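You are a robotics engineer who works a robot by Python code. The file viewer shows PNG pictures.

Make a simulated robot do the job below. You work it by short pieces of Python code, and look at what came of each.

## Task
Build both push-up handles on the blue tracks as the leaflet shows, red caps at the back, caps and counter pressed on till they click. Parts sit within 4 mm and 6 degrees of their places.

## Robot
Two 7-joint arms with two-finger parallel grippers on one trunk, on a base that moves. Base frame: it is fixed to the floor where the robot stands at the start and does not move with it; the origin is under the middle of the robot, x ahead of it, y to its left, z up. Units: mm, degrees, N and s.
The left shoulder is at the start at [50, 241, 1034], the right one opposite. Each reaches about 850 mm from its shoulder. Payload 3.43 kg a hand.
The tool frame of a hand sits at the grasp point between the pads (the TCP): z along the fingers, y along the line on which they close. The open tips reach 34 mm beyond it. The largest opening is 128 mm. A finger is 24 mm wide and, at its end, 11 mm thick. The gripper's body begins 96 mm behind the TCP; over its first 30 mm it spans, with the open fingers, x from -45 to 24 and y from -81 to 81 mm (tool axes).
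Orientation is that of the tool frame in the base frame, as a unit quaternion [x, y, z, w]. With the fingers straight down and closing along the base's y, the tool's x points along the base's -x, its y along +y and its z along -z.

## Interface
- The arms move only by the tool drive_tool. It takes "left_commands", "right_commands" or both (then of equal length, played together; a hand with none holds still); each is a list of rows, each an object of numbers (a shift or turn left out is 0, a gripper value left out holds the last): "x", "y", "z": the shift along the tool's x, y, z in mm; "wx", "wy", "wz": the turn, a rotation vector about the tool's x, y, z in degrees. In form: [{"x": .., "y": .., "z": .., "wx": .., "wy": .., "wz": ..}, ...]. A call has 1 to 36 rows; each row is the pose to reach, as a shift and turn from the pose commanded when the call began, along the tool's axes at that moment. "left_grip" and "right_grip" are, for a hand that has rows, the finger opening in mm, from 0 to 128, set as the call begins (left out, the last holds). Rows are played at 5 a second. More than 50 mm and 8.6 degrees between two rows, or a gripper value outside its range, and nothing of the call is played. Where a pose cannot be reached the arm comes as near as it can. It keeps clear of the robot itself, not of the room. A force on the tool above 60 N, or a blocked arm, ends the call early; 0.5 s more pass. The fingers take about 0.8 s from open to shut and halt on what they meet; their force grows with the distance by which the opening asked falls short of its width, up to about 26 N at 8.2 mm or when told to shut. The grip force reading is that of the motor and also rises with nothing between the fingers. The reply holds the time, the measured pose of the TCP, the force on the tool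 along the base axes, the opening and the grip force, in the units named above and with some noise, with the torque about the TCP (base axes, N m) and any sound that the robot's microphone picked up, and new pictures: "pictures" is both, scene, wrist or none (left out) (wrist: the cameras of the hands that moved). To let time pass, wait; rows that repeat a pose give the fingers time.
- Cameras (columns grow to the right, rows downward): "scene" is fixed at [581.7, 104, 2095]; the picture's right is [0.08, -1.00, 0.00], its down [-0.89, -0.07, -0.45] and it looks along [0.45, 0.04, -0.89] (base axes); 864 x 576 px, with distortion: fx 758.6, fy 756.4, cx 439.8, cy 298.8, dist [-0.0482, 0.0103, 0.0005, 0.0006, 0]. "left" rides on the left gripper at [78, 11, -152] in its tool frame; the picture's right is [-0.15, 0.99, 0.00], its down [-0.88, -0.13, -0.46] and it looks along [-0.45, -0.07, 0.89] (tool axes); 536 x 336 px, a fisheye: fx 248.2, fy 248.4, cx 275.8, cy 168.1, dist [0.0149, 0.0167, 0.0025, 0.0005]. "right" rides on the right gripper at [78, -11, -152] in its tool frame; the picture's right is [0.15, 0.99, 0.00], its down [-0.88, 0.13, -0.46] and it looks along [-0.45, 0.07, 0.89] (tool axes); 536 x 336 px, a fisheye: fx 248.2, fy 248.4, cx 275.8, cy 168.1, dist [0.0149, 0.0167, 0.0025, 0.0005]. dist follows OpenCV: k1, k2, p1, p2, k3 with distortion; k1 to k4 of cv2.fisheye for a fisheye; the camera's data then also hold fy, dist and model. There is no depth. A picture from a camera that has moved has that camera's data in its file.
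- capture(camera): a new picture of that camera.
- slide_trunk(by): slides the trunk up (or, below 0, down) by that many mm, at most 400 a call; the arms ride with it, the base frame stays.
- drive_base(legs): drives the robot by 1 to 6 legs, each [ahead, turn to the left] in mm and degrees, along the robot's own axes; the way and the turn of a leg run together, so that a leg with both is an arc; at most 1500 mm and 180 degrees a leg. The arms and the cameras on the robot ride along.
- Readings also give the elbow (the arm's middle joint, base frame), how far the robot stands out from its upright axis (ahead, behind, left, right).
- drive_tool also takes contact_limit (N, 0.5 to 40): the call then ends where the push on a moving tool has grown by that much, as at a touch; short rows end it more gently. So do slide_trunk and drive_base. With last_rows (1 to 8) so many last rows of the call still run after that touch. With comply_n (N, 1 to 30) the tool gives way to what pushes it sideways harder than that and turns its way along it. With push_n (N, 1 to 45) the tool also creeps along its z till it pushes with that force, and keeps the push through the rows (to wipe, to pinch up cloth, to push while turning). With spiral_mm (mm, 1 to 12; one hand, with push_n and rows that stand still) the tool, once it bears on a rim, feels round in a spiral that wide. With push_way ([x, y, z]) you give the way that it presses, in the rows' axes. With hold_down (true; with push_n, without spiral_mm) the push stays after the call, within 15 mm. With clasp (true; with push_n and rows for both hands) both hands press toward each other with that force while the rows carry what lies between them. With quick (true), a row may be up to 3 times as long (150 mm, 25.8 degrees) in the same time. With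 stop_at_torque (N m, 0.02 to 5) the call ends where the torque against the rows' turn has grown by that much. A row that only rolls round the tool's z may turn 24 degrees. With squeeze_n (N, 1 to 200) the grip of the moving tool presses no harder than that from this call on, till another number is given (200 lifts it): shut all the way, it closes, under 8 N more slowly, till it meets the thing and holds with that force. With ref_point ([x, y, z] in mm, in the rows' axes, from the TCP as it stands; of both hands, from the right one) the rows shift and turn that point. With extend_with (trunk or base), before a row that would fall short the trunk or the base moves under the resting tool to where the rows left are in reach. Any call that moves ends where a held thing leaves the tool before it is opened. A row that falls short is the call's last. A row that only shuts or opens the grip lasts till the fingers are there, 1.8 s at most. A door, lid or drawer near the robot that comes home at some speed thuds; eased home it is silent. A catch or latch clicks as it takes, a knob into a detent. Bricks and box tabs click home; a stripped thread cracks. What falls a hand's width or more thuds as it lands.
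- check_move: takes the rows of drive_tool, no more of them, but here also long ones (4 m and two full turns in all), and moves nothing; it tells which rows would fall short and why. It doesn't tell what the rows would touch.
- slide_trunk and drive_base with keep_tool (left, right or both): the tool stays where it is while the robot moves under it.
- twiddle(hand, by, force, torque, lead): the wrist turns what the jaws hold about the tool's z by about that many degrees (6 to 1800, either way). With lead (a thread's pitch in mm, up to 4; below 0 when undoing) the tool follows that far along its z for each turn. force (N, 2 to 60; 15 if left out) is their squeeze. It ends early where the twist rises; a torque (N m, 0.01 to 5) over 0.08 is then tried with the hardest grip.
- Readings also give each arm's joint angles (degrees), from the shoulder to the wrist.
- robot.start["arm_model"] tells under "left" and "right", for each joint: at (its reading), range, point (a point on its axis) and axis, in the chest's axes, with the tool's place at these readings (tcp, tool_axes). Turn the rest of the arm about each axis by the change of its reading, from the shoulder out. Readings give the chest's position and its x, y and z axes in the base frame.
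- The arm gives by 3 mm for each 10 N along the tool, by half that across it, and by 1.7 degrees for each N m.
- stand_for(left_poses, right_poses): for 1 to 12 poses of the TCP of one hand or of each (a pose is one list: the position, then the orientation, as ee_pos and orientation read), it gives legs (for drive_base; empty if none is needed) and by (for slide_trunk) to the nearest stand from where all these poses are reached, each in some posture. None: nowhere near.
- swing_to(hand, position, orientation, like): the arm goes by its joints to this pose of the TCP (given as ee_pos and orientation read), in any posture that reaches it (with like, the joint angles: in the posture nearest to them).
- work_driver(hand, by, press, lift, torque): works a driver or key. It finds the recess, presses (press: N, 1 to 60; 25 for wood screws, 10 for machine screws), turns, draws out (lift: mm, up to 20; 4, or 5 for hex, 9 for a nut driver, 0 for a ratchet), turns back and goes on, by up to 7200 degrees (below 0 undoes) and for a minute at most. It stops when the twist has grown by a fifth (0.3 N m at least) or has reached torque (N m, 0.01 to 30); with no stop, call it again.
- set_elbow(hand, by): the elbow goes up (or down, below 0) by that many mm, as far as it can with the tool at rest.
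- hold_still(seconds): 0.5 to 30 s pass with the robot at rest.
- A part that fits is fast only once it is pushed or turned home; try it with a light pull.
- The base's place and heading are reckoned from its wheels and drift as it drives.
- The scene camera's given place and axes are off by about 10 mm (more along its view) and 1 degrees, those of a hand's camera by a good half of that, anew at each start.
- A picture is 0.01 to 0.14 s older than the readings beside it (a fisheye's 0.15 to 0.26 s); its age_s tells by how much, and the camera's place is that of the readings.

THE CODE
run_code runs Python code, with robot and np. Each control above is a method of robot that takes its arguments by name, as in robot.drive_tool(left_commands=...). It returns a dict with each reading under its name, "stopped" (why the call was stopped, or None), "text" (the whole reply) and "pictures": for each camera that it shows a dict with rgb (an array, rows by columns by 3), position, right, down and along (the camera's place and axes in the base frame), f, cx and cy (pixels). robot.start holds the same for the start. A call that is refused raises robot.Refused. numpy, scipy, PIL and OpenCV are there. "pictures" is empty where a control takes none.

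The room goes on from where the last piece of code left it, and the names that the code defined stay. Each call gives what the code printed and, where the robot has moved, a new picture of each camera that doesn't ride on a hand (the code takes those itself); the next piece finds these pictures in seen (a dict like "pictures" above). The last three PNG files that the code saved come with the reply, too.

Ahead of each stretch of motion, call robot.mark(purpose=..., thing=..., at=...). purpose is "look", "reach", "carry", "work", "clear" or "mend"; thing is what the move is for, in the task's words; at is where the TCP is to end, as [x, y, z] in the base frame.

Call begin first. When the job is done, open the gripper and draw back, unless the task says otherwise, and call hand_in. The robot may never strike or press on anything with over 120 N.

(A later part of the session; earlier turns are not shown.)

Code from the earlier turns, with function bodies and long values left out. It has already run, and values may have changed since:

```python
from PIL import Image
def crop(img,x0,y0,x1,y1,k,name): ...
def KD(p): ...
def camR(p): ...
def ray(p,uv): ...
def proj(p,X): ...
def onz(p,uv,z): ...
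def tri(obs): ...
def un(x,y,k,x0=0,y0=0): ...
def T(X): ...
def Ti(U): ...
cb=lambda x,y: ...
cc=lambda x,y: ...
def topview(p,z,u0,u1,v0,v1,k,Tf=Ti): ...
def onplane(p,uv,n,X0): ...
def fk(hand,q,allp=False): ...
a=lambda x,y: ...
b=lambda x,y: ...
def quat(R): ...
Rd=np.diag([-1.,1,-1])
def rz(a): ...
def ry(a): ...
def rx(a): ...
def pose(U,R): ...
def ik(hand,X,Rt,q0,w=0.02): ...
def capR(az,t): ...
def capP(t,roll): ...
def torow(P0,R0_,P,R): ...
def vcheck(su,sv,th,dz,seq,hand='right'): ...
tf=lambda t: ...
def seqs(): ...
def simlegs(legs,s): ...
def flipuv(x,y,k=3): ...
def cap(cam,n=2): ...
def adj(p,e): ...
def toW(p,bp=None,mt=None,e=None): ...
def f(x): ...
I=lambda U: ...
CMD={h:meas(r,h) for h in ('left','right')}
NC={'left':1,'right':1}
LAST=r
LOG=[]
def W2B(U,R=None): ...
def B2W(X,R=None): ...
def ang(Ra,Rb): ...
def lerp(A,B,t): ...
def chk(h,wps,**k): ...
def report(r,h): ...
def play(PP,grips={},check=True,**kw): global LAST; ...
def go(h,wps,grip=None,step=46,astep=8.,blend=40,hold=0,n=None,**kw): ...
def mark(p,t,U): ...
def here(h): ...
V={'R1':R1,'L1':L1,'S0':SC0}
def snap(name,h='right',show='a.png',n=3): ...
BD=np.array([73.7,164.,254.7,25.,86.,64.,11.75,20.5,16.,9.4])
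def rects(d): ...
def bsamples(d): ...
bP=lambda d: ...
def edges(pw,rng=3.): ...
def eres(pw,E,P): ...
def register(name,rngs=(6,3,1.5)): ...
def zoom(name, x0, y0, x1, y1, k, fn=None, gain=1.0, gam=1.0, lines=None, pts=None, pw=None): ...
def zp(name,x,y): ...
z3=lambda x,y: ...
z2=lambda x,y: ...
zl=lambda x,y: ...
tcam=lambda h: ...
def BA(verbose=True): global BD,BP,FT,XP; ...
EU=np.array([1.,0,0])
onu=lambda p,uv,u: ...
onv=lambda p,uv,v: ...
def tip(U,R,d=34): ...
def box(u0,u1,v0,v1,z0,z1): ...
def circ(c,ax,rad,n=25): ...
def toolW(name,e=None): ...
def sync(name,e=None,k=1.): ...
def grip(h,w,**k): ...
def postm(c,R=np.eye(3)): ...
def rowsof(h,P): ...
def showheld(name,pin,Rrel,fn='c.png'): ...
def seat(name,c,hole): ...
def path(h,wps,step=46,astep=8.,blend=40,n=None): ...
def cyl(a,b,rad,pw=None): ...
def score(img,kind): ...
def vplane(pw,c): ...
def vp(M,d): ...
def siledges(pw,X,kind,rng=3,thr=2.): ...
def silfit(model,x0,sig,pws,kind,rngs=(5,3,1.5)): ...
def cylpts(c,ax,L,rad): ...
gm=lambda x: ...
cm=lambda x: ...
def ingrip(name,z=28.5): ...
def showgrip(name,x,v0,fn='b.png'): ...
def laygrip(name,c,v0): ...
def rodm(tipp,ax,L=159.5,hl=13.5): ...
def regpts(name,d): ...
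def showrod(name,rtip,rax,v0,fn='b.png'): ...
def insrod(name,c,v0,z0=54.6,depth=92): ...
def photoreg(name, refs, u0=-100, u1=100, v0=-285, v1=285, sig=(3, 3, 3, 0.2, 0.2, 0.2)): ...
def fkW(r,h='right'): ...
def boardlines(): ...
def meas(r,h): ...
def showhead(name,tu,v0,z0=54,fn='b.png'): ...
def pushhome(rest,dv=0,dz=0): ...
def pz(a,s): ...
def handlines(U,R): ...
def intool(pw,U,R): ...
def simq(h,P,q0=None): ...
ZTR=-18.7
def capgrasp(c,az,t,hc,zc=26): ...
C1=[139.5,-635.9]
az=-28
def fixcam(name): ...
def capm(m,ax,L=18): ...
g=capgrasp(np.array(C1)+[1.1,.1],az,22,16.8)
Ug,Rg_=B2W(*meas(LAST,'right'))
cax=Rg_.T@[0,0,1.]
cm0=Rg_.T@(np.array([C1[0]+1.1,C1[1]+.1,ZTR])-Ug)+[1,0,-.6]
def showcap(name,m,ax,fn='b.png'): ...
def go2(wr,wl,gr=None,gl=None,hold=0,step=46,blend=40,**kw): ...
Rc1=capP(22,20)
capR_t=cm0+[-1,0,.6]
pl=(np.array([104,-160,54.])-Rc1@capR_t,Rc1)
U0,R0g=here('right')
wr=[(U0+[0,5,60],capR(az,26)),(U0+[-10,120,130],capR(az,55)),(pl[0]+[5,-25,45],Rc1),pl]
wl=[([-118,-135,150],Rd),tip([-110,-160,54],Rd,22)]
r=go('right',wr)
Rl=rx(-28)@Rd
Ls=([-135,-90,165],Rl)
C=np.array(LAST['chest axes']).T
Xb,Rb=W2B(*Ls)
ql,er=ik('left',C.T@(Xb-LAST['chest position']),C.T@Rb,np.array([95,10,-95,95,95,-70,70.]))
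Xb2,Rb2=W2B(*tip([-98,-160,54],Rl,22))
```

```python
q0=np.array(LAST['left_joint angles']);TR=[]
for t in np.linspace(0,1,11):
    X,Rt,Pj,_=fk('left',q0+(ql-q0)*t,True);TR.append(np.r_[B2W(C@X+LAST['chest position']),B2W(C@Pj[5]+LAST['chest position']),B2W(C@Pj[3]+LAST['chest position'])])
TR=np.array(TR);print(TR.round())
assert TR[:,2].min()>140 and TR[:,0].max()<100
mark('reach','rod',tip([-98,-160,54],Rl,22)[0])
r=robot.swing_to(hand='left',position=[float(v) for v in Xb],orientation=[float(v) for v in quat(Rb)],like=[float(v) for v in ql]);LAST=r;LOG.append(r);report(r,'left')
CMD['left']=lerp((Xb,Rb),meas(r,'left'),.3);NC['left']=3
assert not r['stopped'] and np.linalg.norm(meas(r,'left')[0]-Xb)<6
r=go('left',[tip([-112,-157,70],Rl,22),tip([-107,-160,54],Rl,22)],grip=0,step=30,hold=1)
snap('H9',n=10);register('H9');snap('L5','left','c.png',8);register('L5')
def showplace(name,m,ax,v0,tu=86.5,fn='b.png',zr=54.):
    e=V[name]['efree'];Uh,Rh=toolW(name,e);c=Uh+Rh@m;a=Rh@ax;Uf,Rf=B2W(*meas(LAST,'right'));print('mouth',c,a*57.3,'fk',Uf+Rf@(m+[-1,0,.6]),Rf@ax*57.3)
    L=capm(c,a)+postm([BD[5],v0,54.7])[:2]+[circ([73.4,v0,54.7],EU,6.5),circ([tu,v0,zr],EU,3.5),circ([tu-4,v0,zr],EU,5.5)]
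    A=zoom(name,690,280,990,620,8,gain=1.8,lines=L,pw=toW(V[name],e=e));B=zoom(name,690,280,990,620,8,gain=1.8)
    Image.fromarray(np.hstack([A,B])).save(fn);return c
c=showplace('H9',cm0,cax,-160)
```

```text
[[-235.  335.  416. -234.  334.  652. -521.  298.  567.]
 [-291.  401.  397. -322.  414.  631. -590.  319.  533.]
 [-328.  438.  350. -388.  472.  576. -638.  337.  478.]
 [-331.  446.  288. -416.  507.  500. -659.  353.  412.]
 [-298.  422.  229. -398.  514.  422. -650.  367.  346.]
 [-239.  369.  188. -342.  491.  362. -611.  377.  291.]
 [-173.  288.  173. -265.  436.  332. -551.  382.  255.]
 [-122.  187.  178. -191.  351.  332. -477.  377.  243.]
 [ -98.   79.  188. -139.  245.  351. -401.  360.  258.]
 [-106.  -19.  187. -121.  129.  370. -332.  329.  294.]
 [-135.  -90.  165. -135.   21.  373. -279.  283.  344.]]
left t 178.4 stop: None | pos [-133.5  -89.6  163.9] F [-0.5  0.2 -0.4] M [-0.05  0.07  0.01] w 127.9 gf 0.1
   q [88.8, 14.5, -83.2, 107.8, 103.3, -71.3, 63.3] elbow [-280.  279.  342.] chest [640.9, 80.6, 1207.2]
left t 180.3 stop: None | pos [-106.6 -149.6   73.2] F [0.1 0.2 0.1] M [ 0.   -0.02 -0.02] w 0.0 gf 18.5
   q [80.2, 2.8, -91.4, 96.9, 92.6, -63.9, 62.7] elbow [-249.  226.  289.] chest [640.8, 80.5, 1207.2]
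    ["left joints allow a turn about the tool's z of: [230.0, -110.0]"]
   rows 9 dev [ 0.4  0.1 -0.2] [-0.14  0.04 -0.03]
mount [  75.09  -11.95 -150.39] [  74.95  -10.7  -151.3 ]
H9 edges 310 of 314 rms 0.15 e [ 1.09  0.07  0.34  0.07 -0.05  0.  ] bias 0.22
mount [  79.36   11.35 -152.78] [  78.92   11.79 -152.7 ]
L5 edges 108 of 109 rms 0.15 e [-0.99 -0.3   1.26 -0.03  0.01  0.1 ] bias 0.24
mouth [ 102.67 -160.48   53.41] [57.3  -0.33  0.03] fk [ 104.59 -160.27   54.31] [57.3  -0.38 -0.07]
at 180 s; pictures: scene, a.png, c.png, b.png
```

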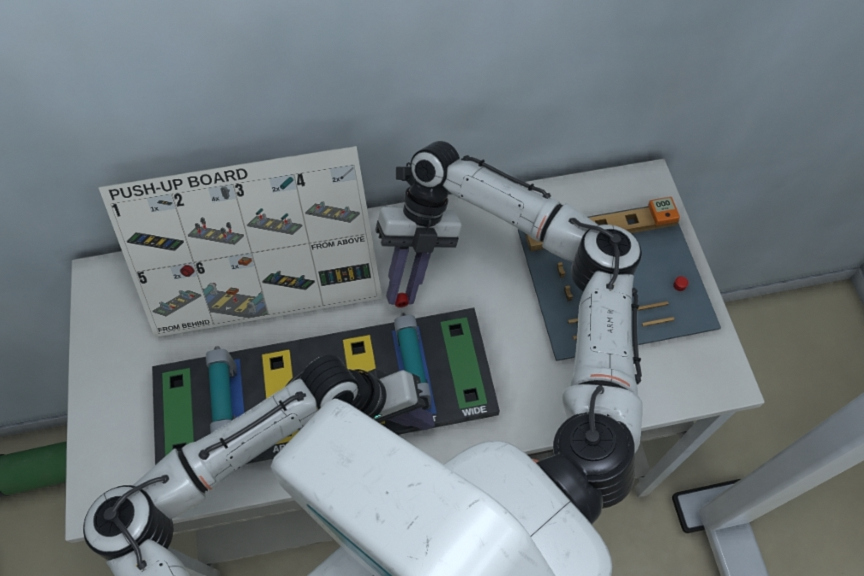

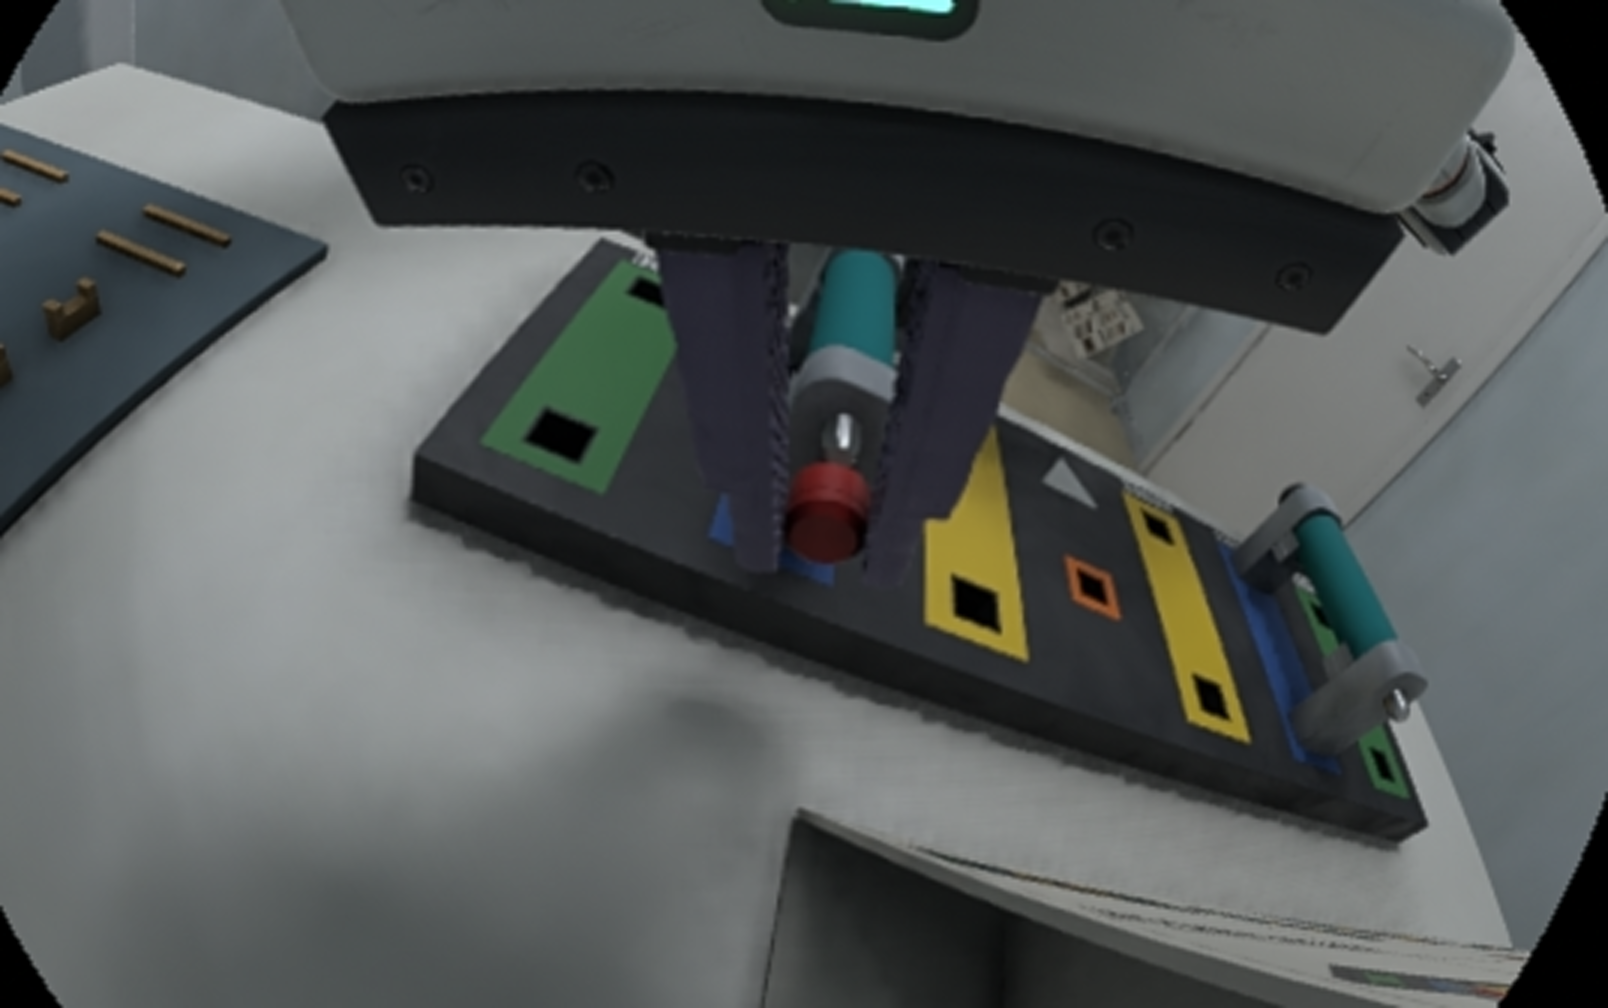

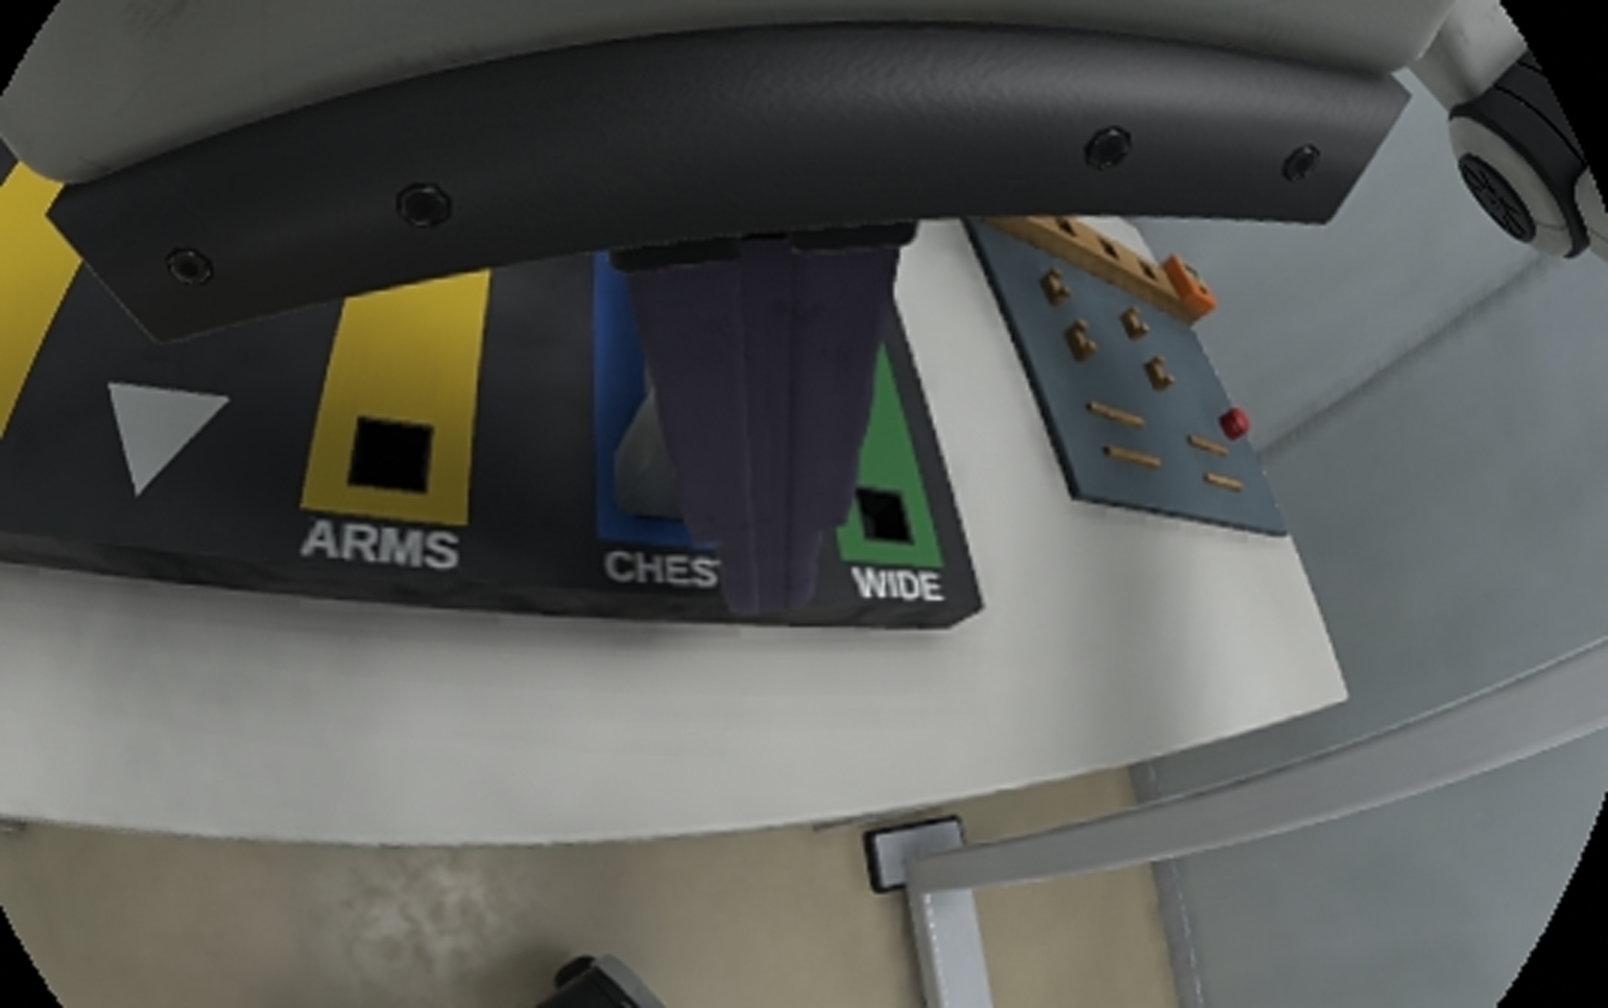

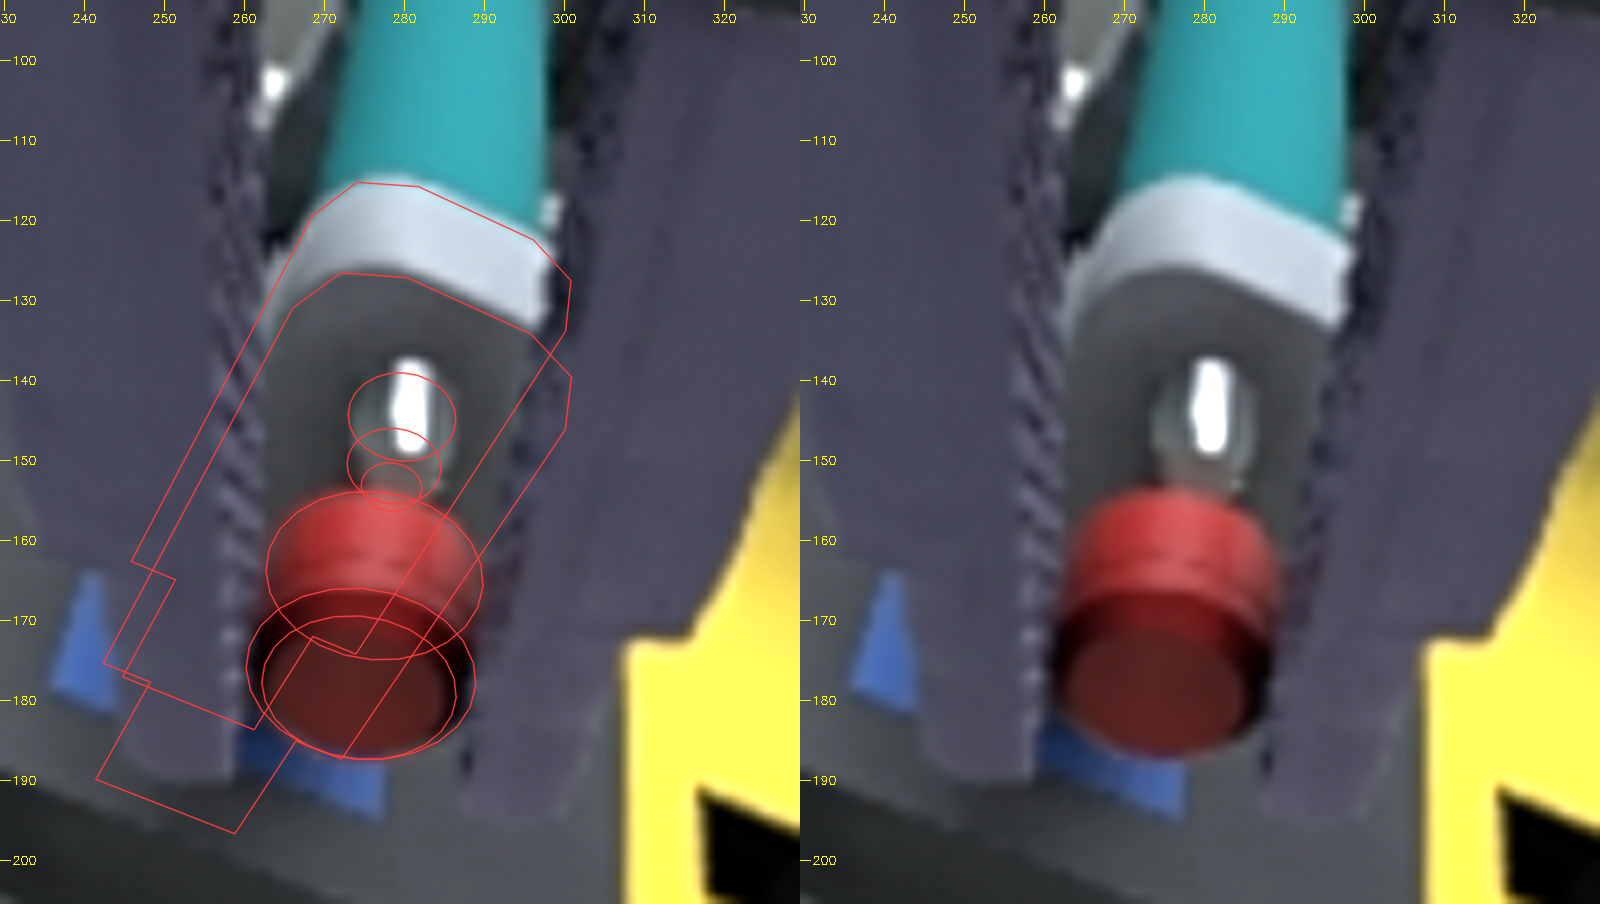

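```python
print(here('right'),here('left'))
print(cm0,capR_t,cax)
```

```text
(array([ 130.05, -168.34,   77.16]), array([[ 0.93, -0.  , -0.37],
       [ 0.13, -0.94,  0.32],
       [-0.35, -0.34, -0.87]])) (array([-106.89, -149.64,   73.37]), array([[-1.  ,  0.  , -0.  ],
       [ 0.  ,  0.88, -0.47],
       [ 0.  , -0.47, -0.88]]))
[-13.92   0.    32.  ] [-14.92   0.    32.6 ] [ 0.93  0.   -0.37]
at 180 s; pictures: none, as the robot has not moved
```

```python
snap('H10','right',show='a.png',n=5);register('H10');c=showplace('H10',cm0,cax,-160)
snap('L10','left',show='c.png',n=3)
```

```text
mount [  75.09  -11.95 -150.39] [  74.95  -10.7  -151.3 ]
H10 edges 313 of 317 rms 0.15 e [ 1.1   0.01  0.35  0.06 -0.05  0.01] bias 0.22
mouth [ 102.68 -160.47   53.4 ] [57.3  -0.33  0.02] fk [ 104.59 -160.27   54.31] [57.3  -0.38 -0.07]
mount [  79.36   11.35 -152.78] [  78.92   11.79 -152.7 ]
at 180 s; pictures: a.png, b.png, c.png
```

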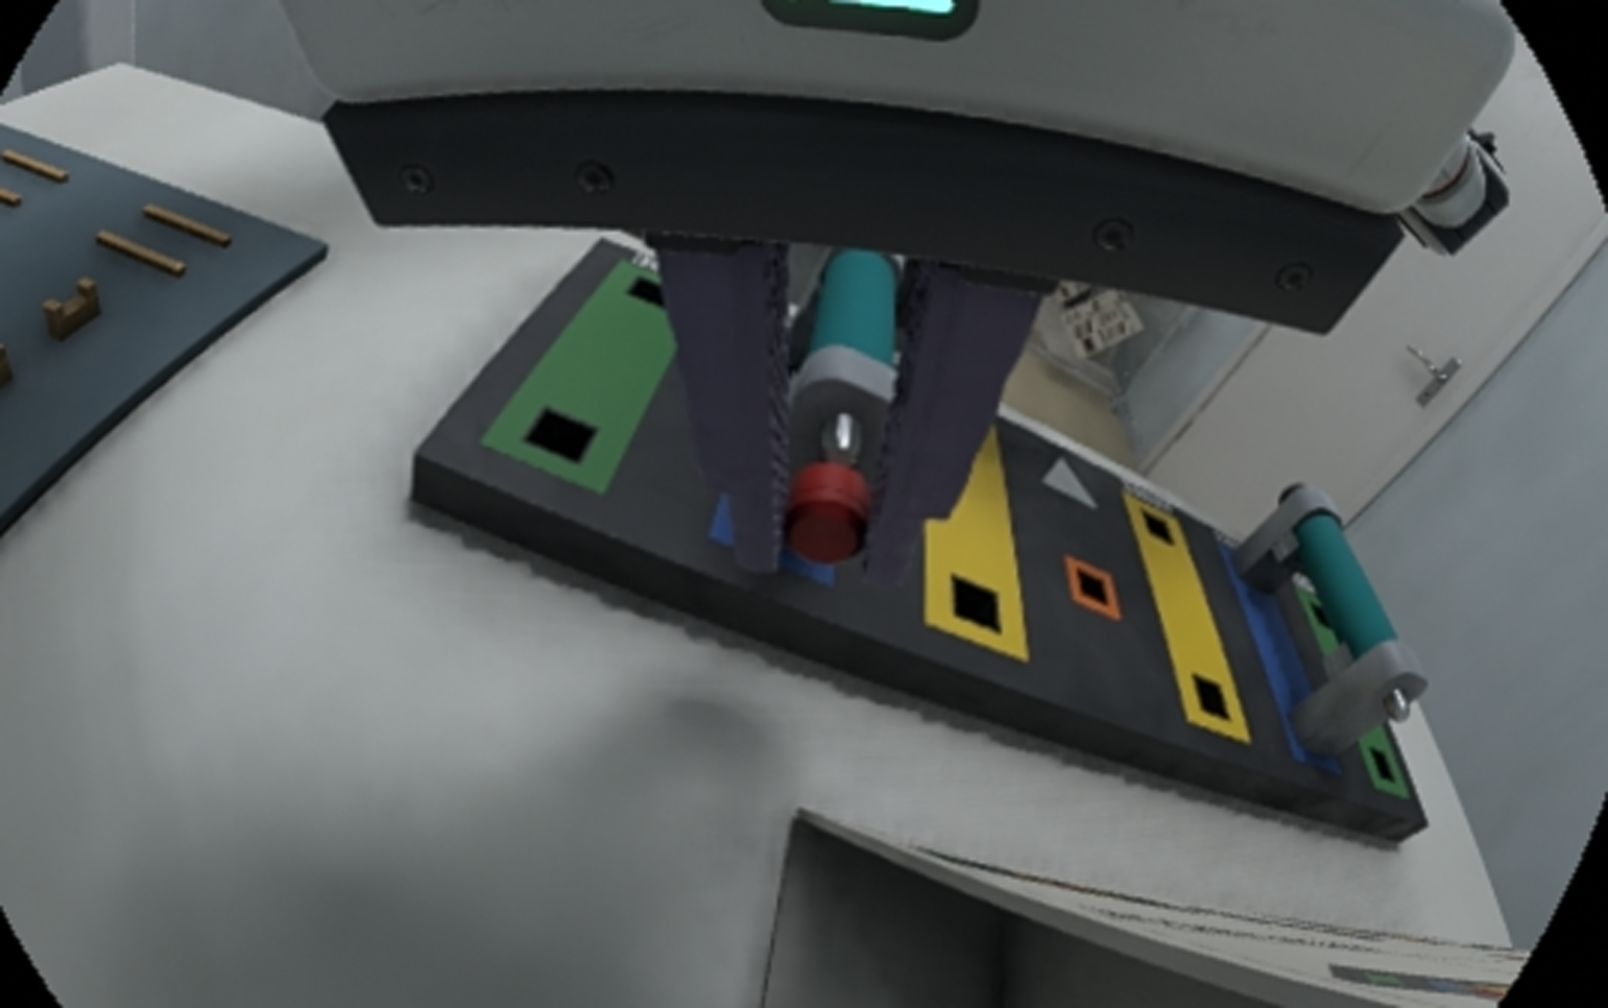

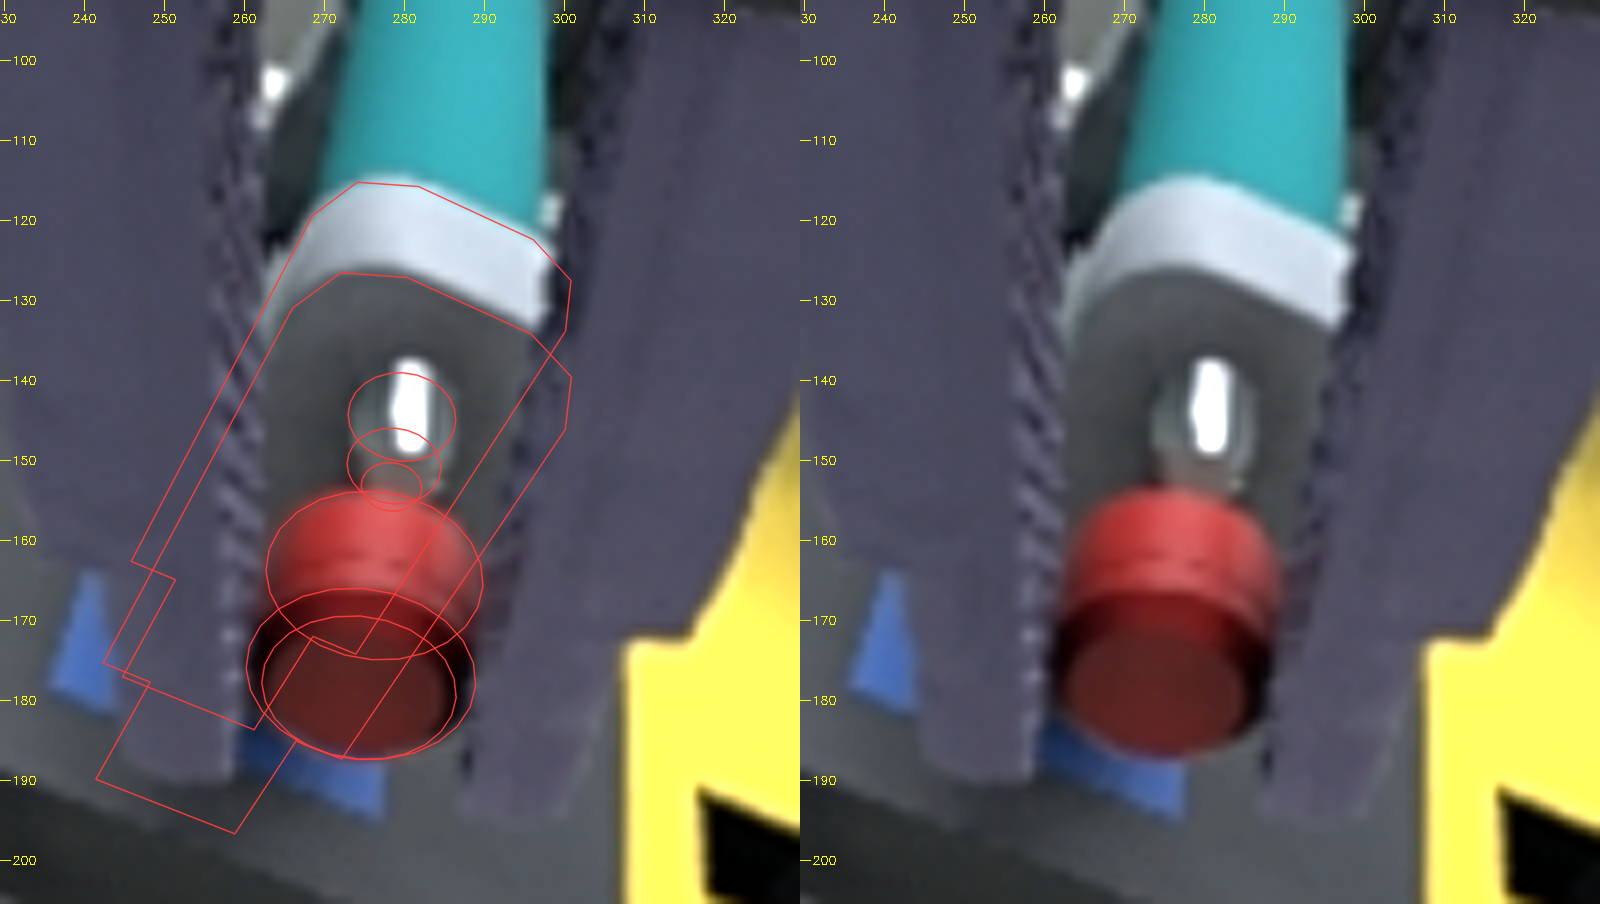

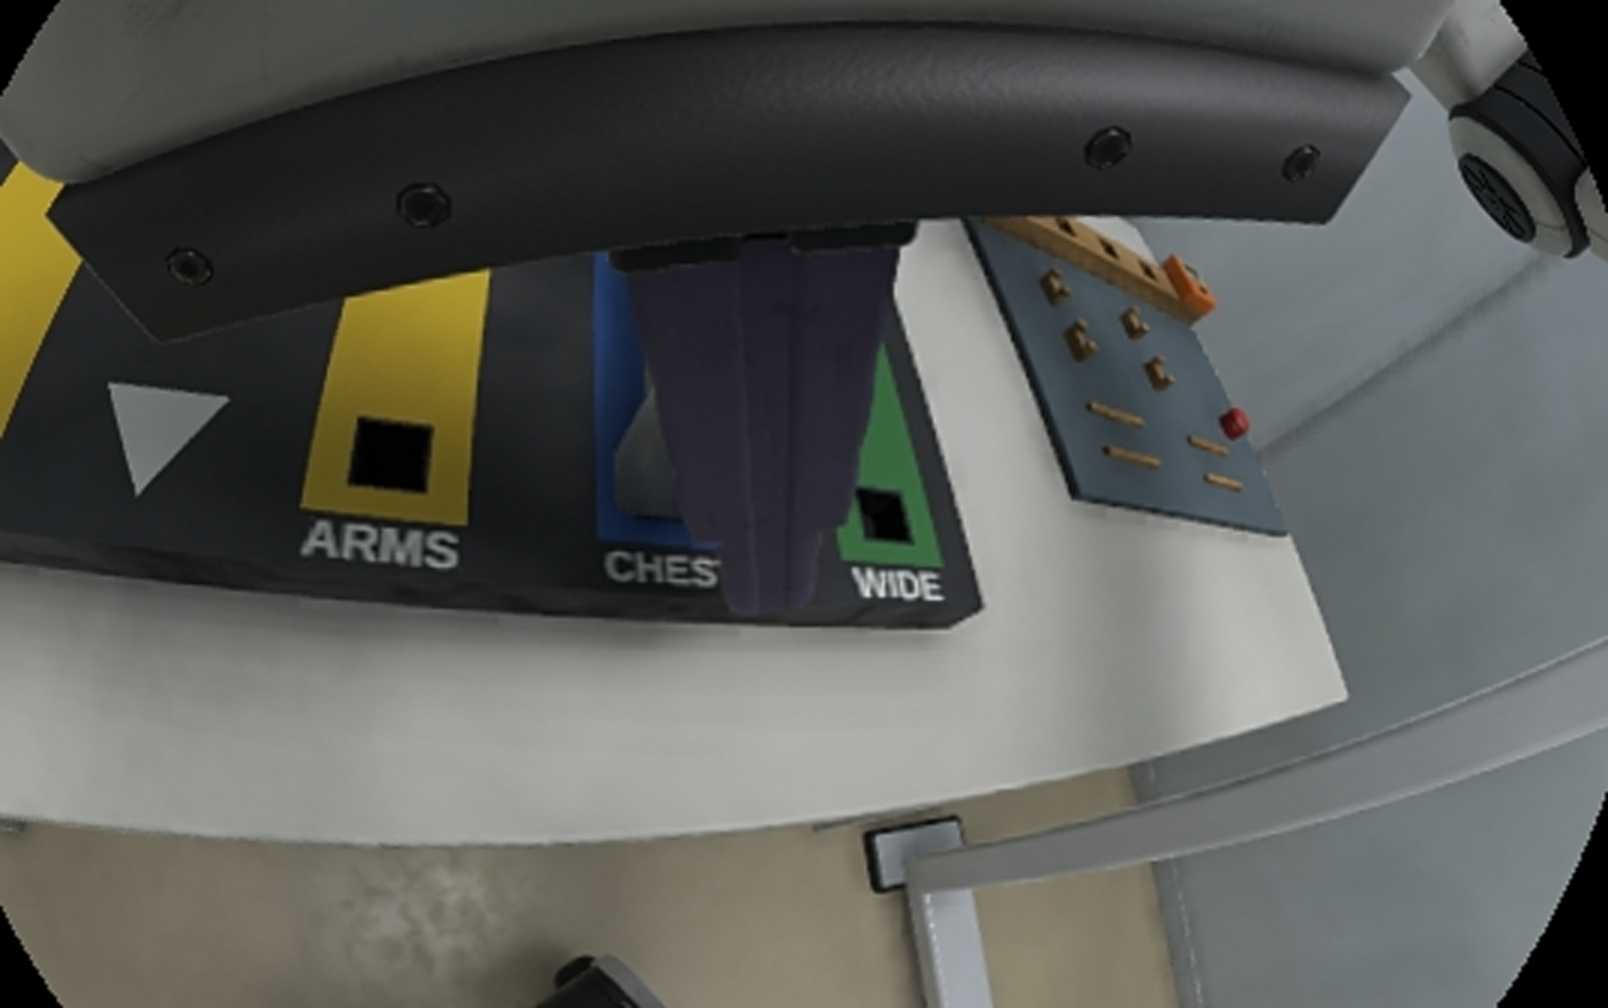

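```python
Ur,Rr=here('right');Ul,Rl_=here('left')
Ur1=Ur+[-11,.7,1.1];Ul1=Ul+[9,0,0]
mark('carry','red cap',Ur1+[-17,0,0])
n=4
PP={'right':[W2B(Ur+(Ur1-Ur)*(i+1)/n,Rr) for i in range(n)],'left':[W2B(Ul+(Ul1-Ul)*(i+1)/n,Rl_) for i in range(n)]}
for h in PP: PP[h]+=[PP[h][-1]]
r=play(PP,{},contact_limit=3)
snap('H11','right',show='a.png',n=5);register('H11');c=showplace('H11',cm0,cax,-160)
```

```text
right t 181.6 stop: None | pos [ 119.  -167.6   78. ] F [-0.1  0.3 -1.4] M [ 0.02  0.03 -0.02] w 22.8 gf 26.2
   q [72.3, 53.6, -72.8, 75.4, 108.7, -90.3, -134.8] elbow [  -6. -456.  288.] chest [640.8, 80.5, 1207.2]
    ["left joints allow a turn about the tool's z of: [230.0, -110.0]", "right joints allow a turn about the tool's z of: [310.0, -30.0]"]
   rows 5 dev [-0.   0.  -0.3] [ 0.09 -0.05 -0.25]
left t 181.6 stop: None | pos [ -98.  -148.5   73. ] F [-0.  -0.4 -0.9] M [-0.03 -0.01  0.02] w 0.0 gf 19.8
   q [80.0, 2.2, -91.0, 94.8, 93.2, -64.4, 61.0] elbow [-248.  225.  291.] chest [640.8, 80.5, 1207.2]
    ["left joints allow a turn about the tool's z of: [230.0, -110.0]", "right joints allow a turn about the tool's z of: [310.0, -30.0]"]
   rows 5 dev [-0.2  1.1 -0.4] [-0.11  0.04 -0.05]
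mount [  76.58  -10.86 -151.33] [  76.37  -10.3  -151.28]
H11 edges 327 of 331 rms 0.16 e [ 0.63  1.    0.74  0.04 -0.01 -0.08] bias 0.23
mouth [  91.98 -160.05   54.3 ] [57.3  -0.36  0.03] fk [  93.02 -158.98   54.82] [57.3  -0.33 -0.09]
at 182 s; pictures: scene, a.png, b.png
```

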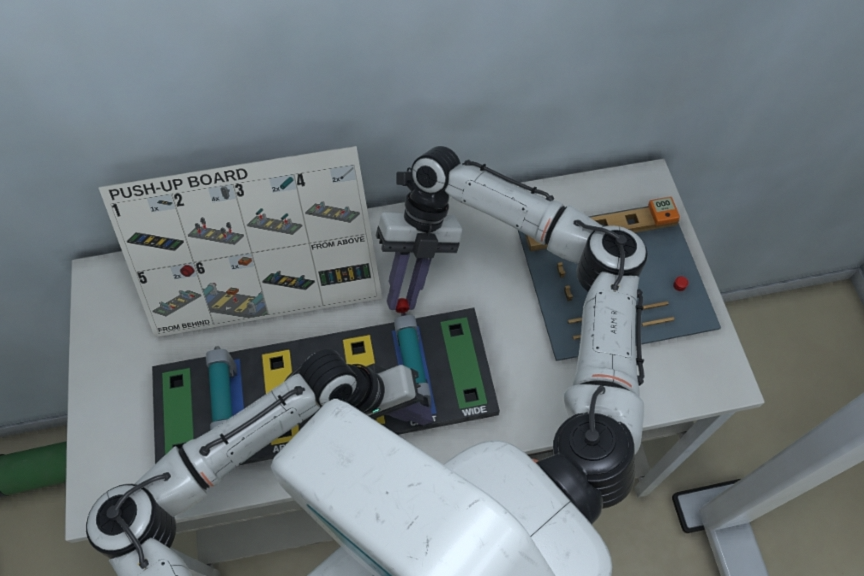

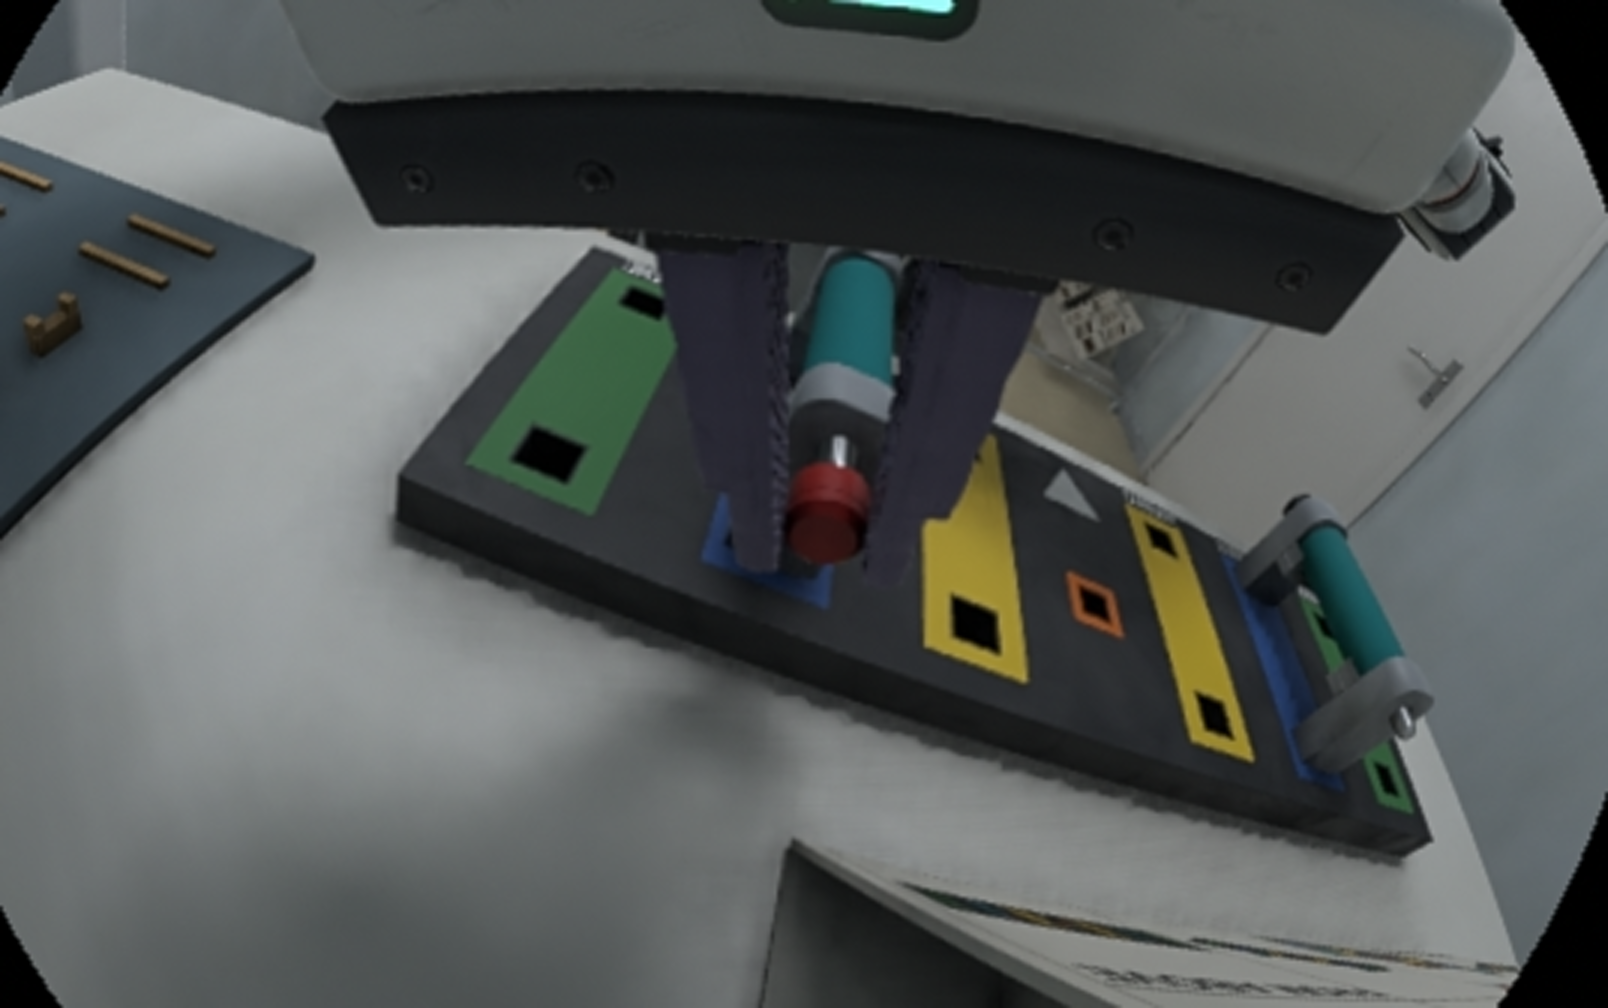

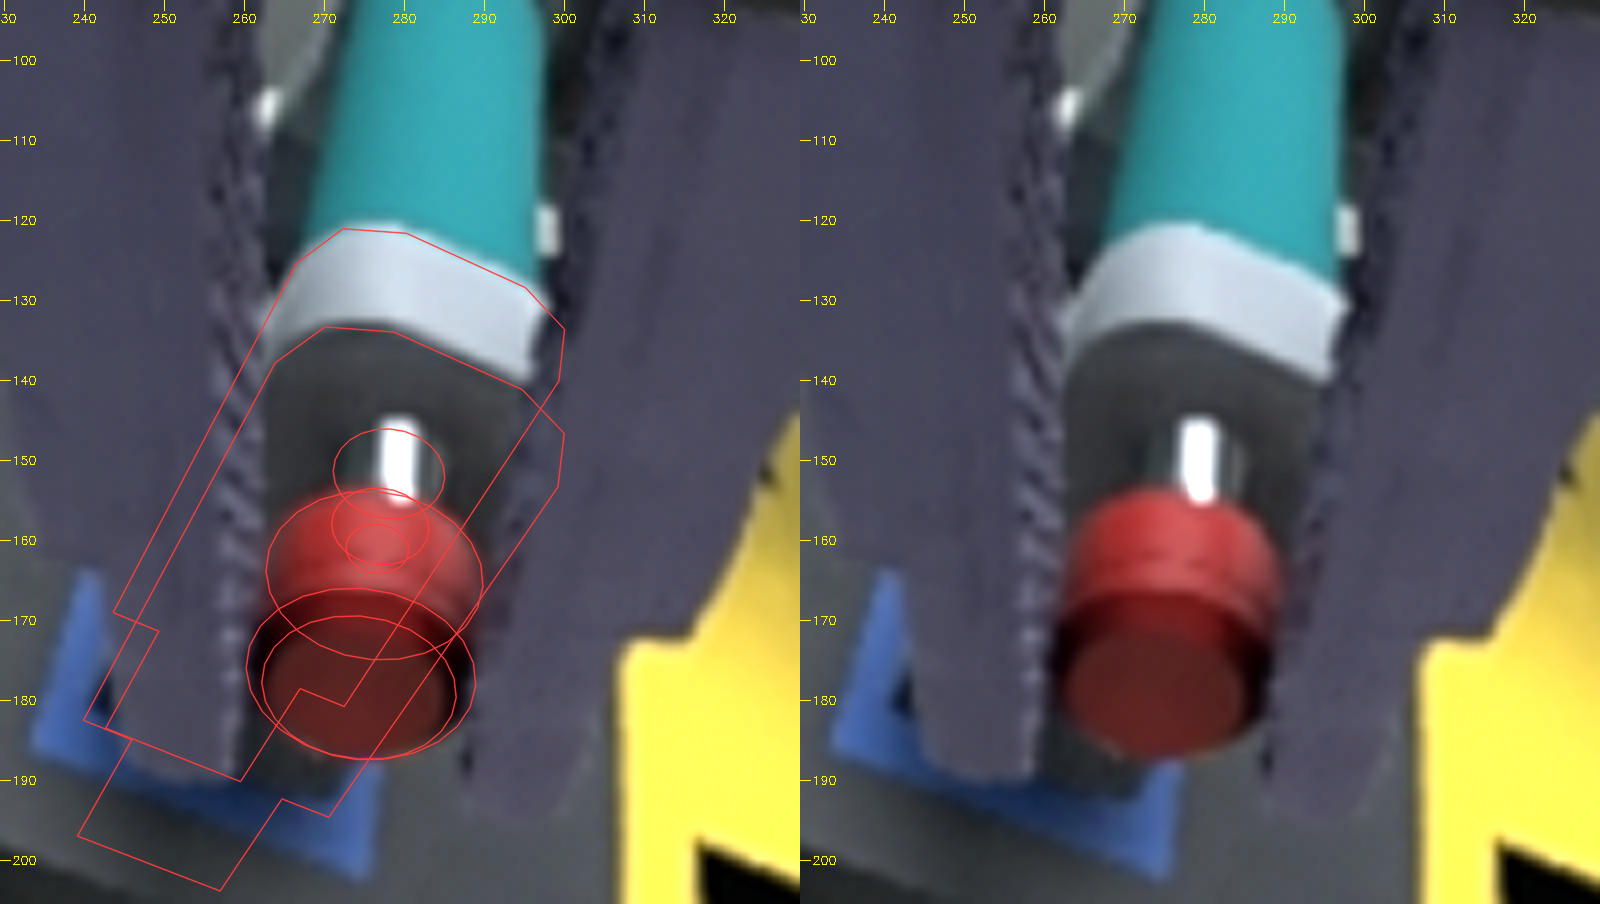

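```python
def both(dr,dl,n,hold=0,**kw):
    Ur,Rr=here('right');Ul,Rl_=here('left')
    PP={'right':[W2B(Ur+np.array(dr,float)*(i+1)/n,Rr) for i in range(n)],'left':[W2B(Ul+np.array(dl,float)*(i+1)/n,Rl_) for i in range(n)]}
    for h in PP: PP[h]+=[PP[h][-1]]*hold
    return play(PP,{},**kw)
r=both([-5,.2,.2],[4,0,0],5,hold=1,contact_limit=3)
snap('H12','right',show=None,n=5);register('H12');c=showplace('H12',cm0,cax,-160)
```

```text
right t 183.2 stop: stopped in row 5 (left hand): the force on the tool changed by as much as was asked; the commanded pose now lies on the row's line, as far along as the tool got | pos [ 115.5 -167.2   79. ] F [-0.2  1.1  0.2] M [ 0.01 -0.01  0.  ] w 22.8 gf 26.1
   q [72.1, 54.1, -72.6, 76.6, 108.8, -90.0, -134.2] elbow [  -6. -457.  288.] chest [640.7, 80.5, 1207.2]
    ["left joints allow a turn about the tool's z of: [230.0, -110.0]", "right joints allow a turn about the tool's z of: [310.0, -40.0]", "stopped in row 5 (left hand): the force on the tool changed by as much as was asked; the commanded pose now lies on the row's line, as far along as the tool got"]
   rows 6 dev [1.5 0.2 0.6] [ 0.19 -0.08 -0.2 ]
left t 183.2 stop: stopped in row 5 (left hand): the force on the tool changed by as much as was asked; the commanded pose now lies on the row's line, as far along as the tool got | pos [ -96.1 -149.1   73.2] F [-0.4 -0.1  0.7] M [-0.    0.02  0.04] w 0.0 gf 18.5
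   q [80.0, 1.9, -90.9, 94.2, 93.4, -64.6, 60.7] elbow [-248.  223.  285.] chest [640.7, 80.5, 1207.2]
    ["left joints allow a turn about the tool's z of: [230.0, -110.0]", "right joints allow a turn about the tool's z of: [310.0, -40.0]", "stopped in row 5 (left hand): the force on the tool changed by as much as was asked; the commanded pose now lies on the row's line, as far along as the tool got"]
   rows 6 dev [-2.2  0.4 -0.1] [-0.04  0.1  -0.03]
mount [  76.07  -11.74 -151.35] [  76.05  -11.91 -151.28]
H12 edges 334 of 338 rms 0.17 e [ 1.43  0.46  1.58  0.11 -0.13  0.02] bias 0.23
mouth [  87.75 -159.47   54.68] [57.3  -0.35  0.02] fk [  89.54 -158.58   55.81] [57.3  -0.33 -0.06]
at 183 s; pictures: scene, b.png
```

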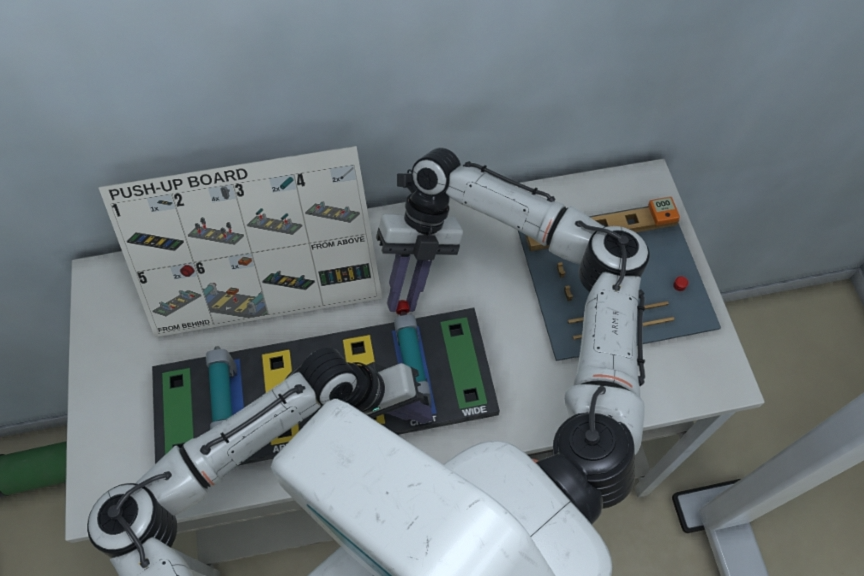

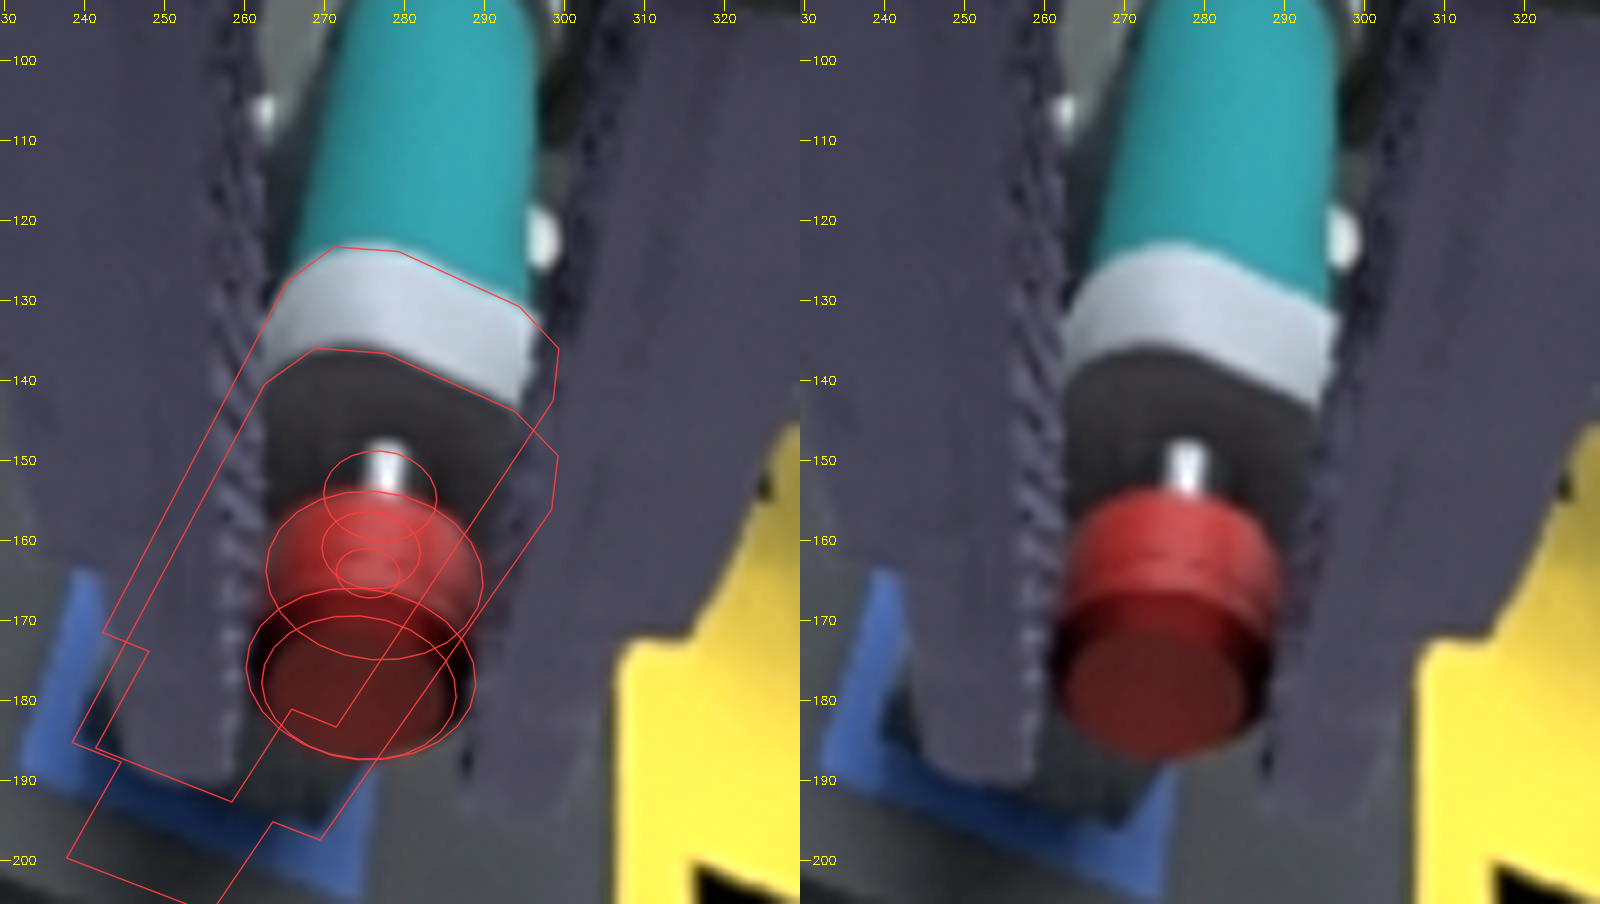

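```python
mark('work','red cap',here('right')[0]+[-14,0,0])
r=both([-14,0,0],[.5,0,0],9,hold=1,contact_limit=6)
snap('H13','right',show=None,n=5);register('H13');c=showplace('H13',cm0,cax,-160)
```

```text
right t 185.3 stop: None | pos [ 102.4 -167.7   78.6] F [ 2.5 -0.5  0.1] M [-0.01 -0.02  0.03] w 22.8 gf 26.5
   q [71.2, 55.8, -72.3, 80.7, 108.8, -88.9, -132.1] elbow [ -14. -465.  287.] chest [640.7, 80.5, 1207.2]
    ["left joints allow a turn about the tool's z of: [230.0, -110.0]", "right joints allow a turn about the tool's z of: [310.0, -40.0]", 'heard: snap']
   rows 10 dev [ 0.9 -0.3 -0.4] [-0.08 -0.02 -0.01]
left t 185.3 stop: None | pos [ -96.4 -149.3   73.1] F [-3.3  1.5 -0.2] M [ 0.01  0.04 -0.01] w 0.0 gf 19.1
   q [80.0, 1.8, -90.9, 94.1, 93.5, -64.7, 60.6] elbow [-245.  223.  287.] chest [640.7, 80.5, 1207.2]
    ["left joints allow a turn about the tool's z of: [230.0, -110.0]", "right joints allow a turn about the tool's z of: [310.0, -40.0]", 'heard: snap']
   rows 10 dev [-0.8 -0.2  0.1] [ 0.04  0.08 -0.12]
mount [  76.75  -10.41 -151.22] [  77.18  -10.29 -151.28]
H13 edges 344 of 349 rms 0.15 e [ 0.24  0.32  0.76  0.05 -0.06 -0.12] bias 0.23
mouth [  76.08 -159.84   54.13] [57.3  -0.39  0.15] fk [  76.48 -159.09   55.42] [57.3  -0.33 -0.04]
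at 185 s; pictures: scene, b.png
```

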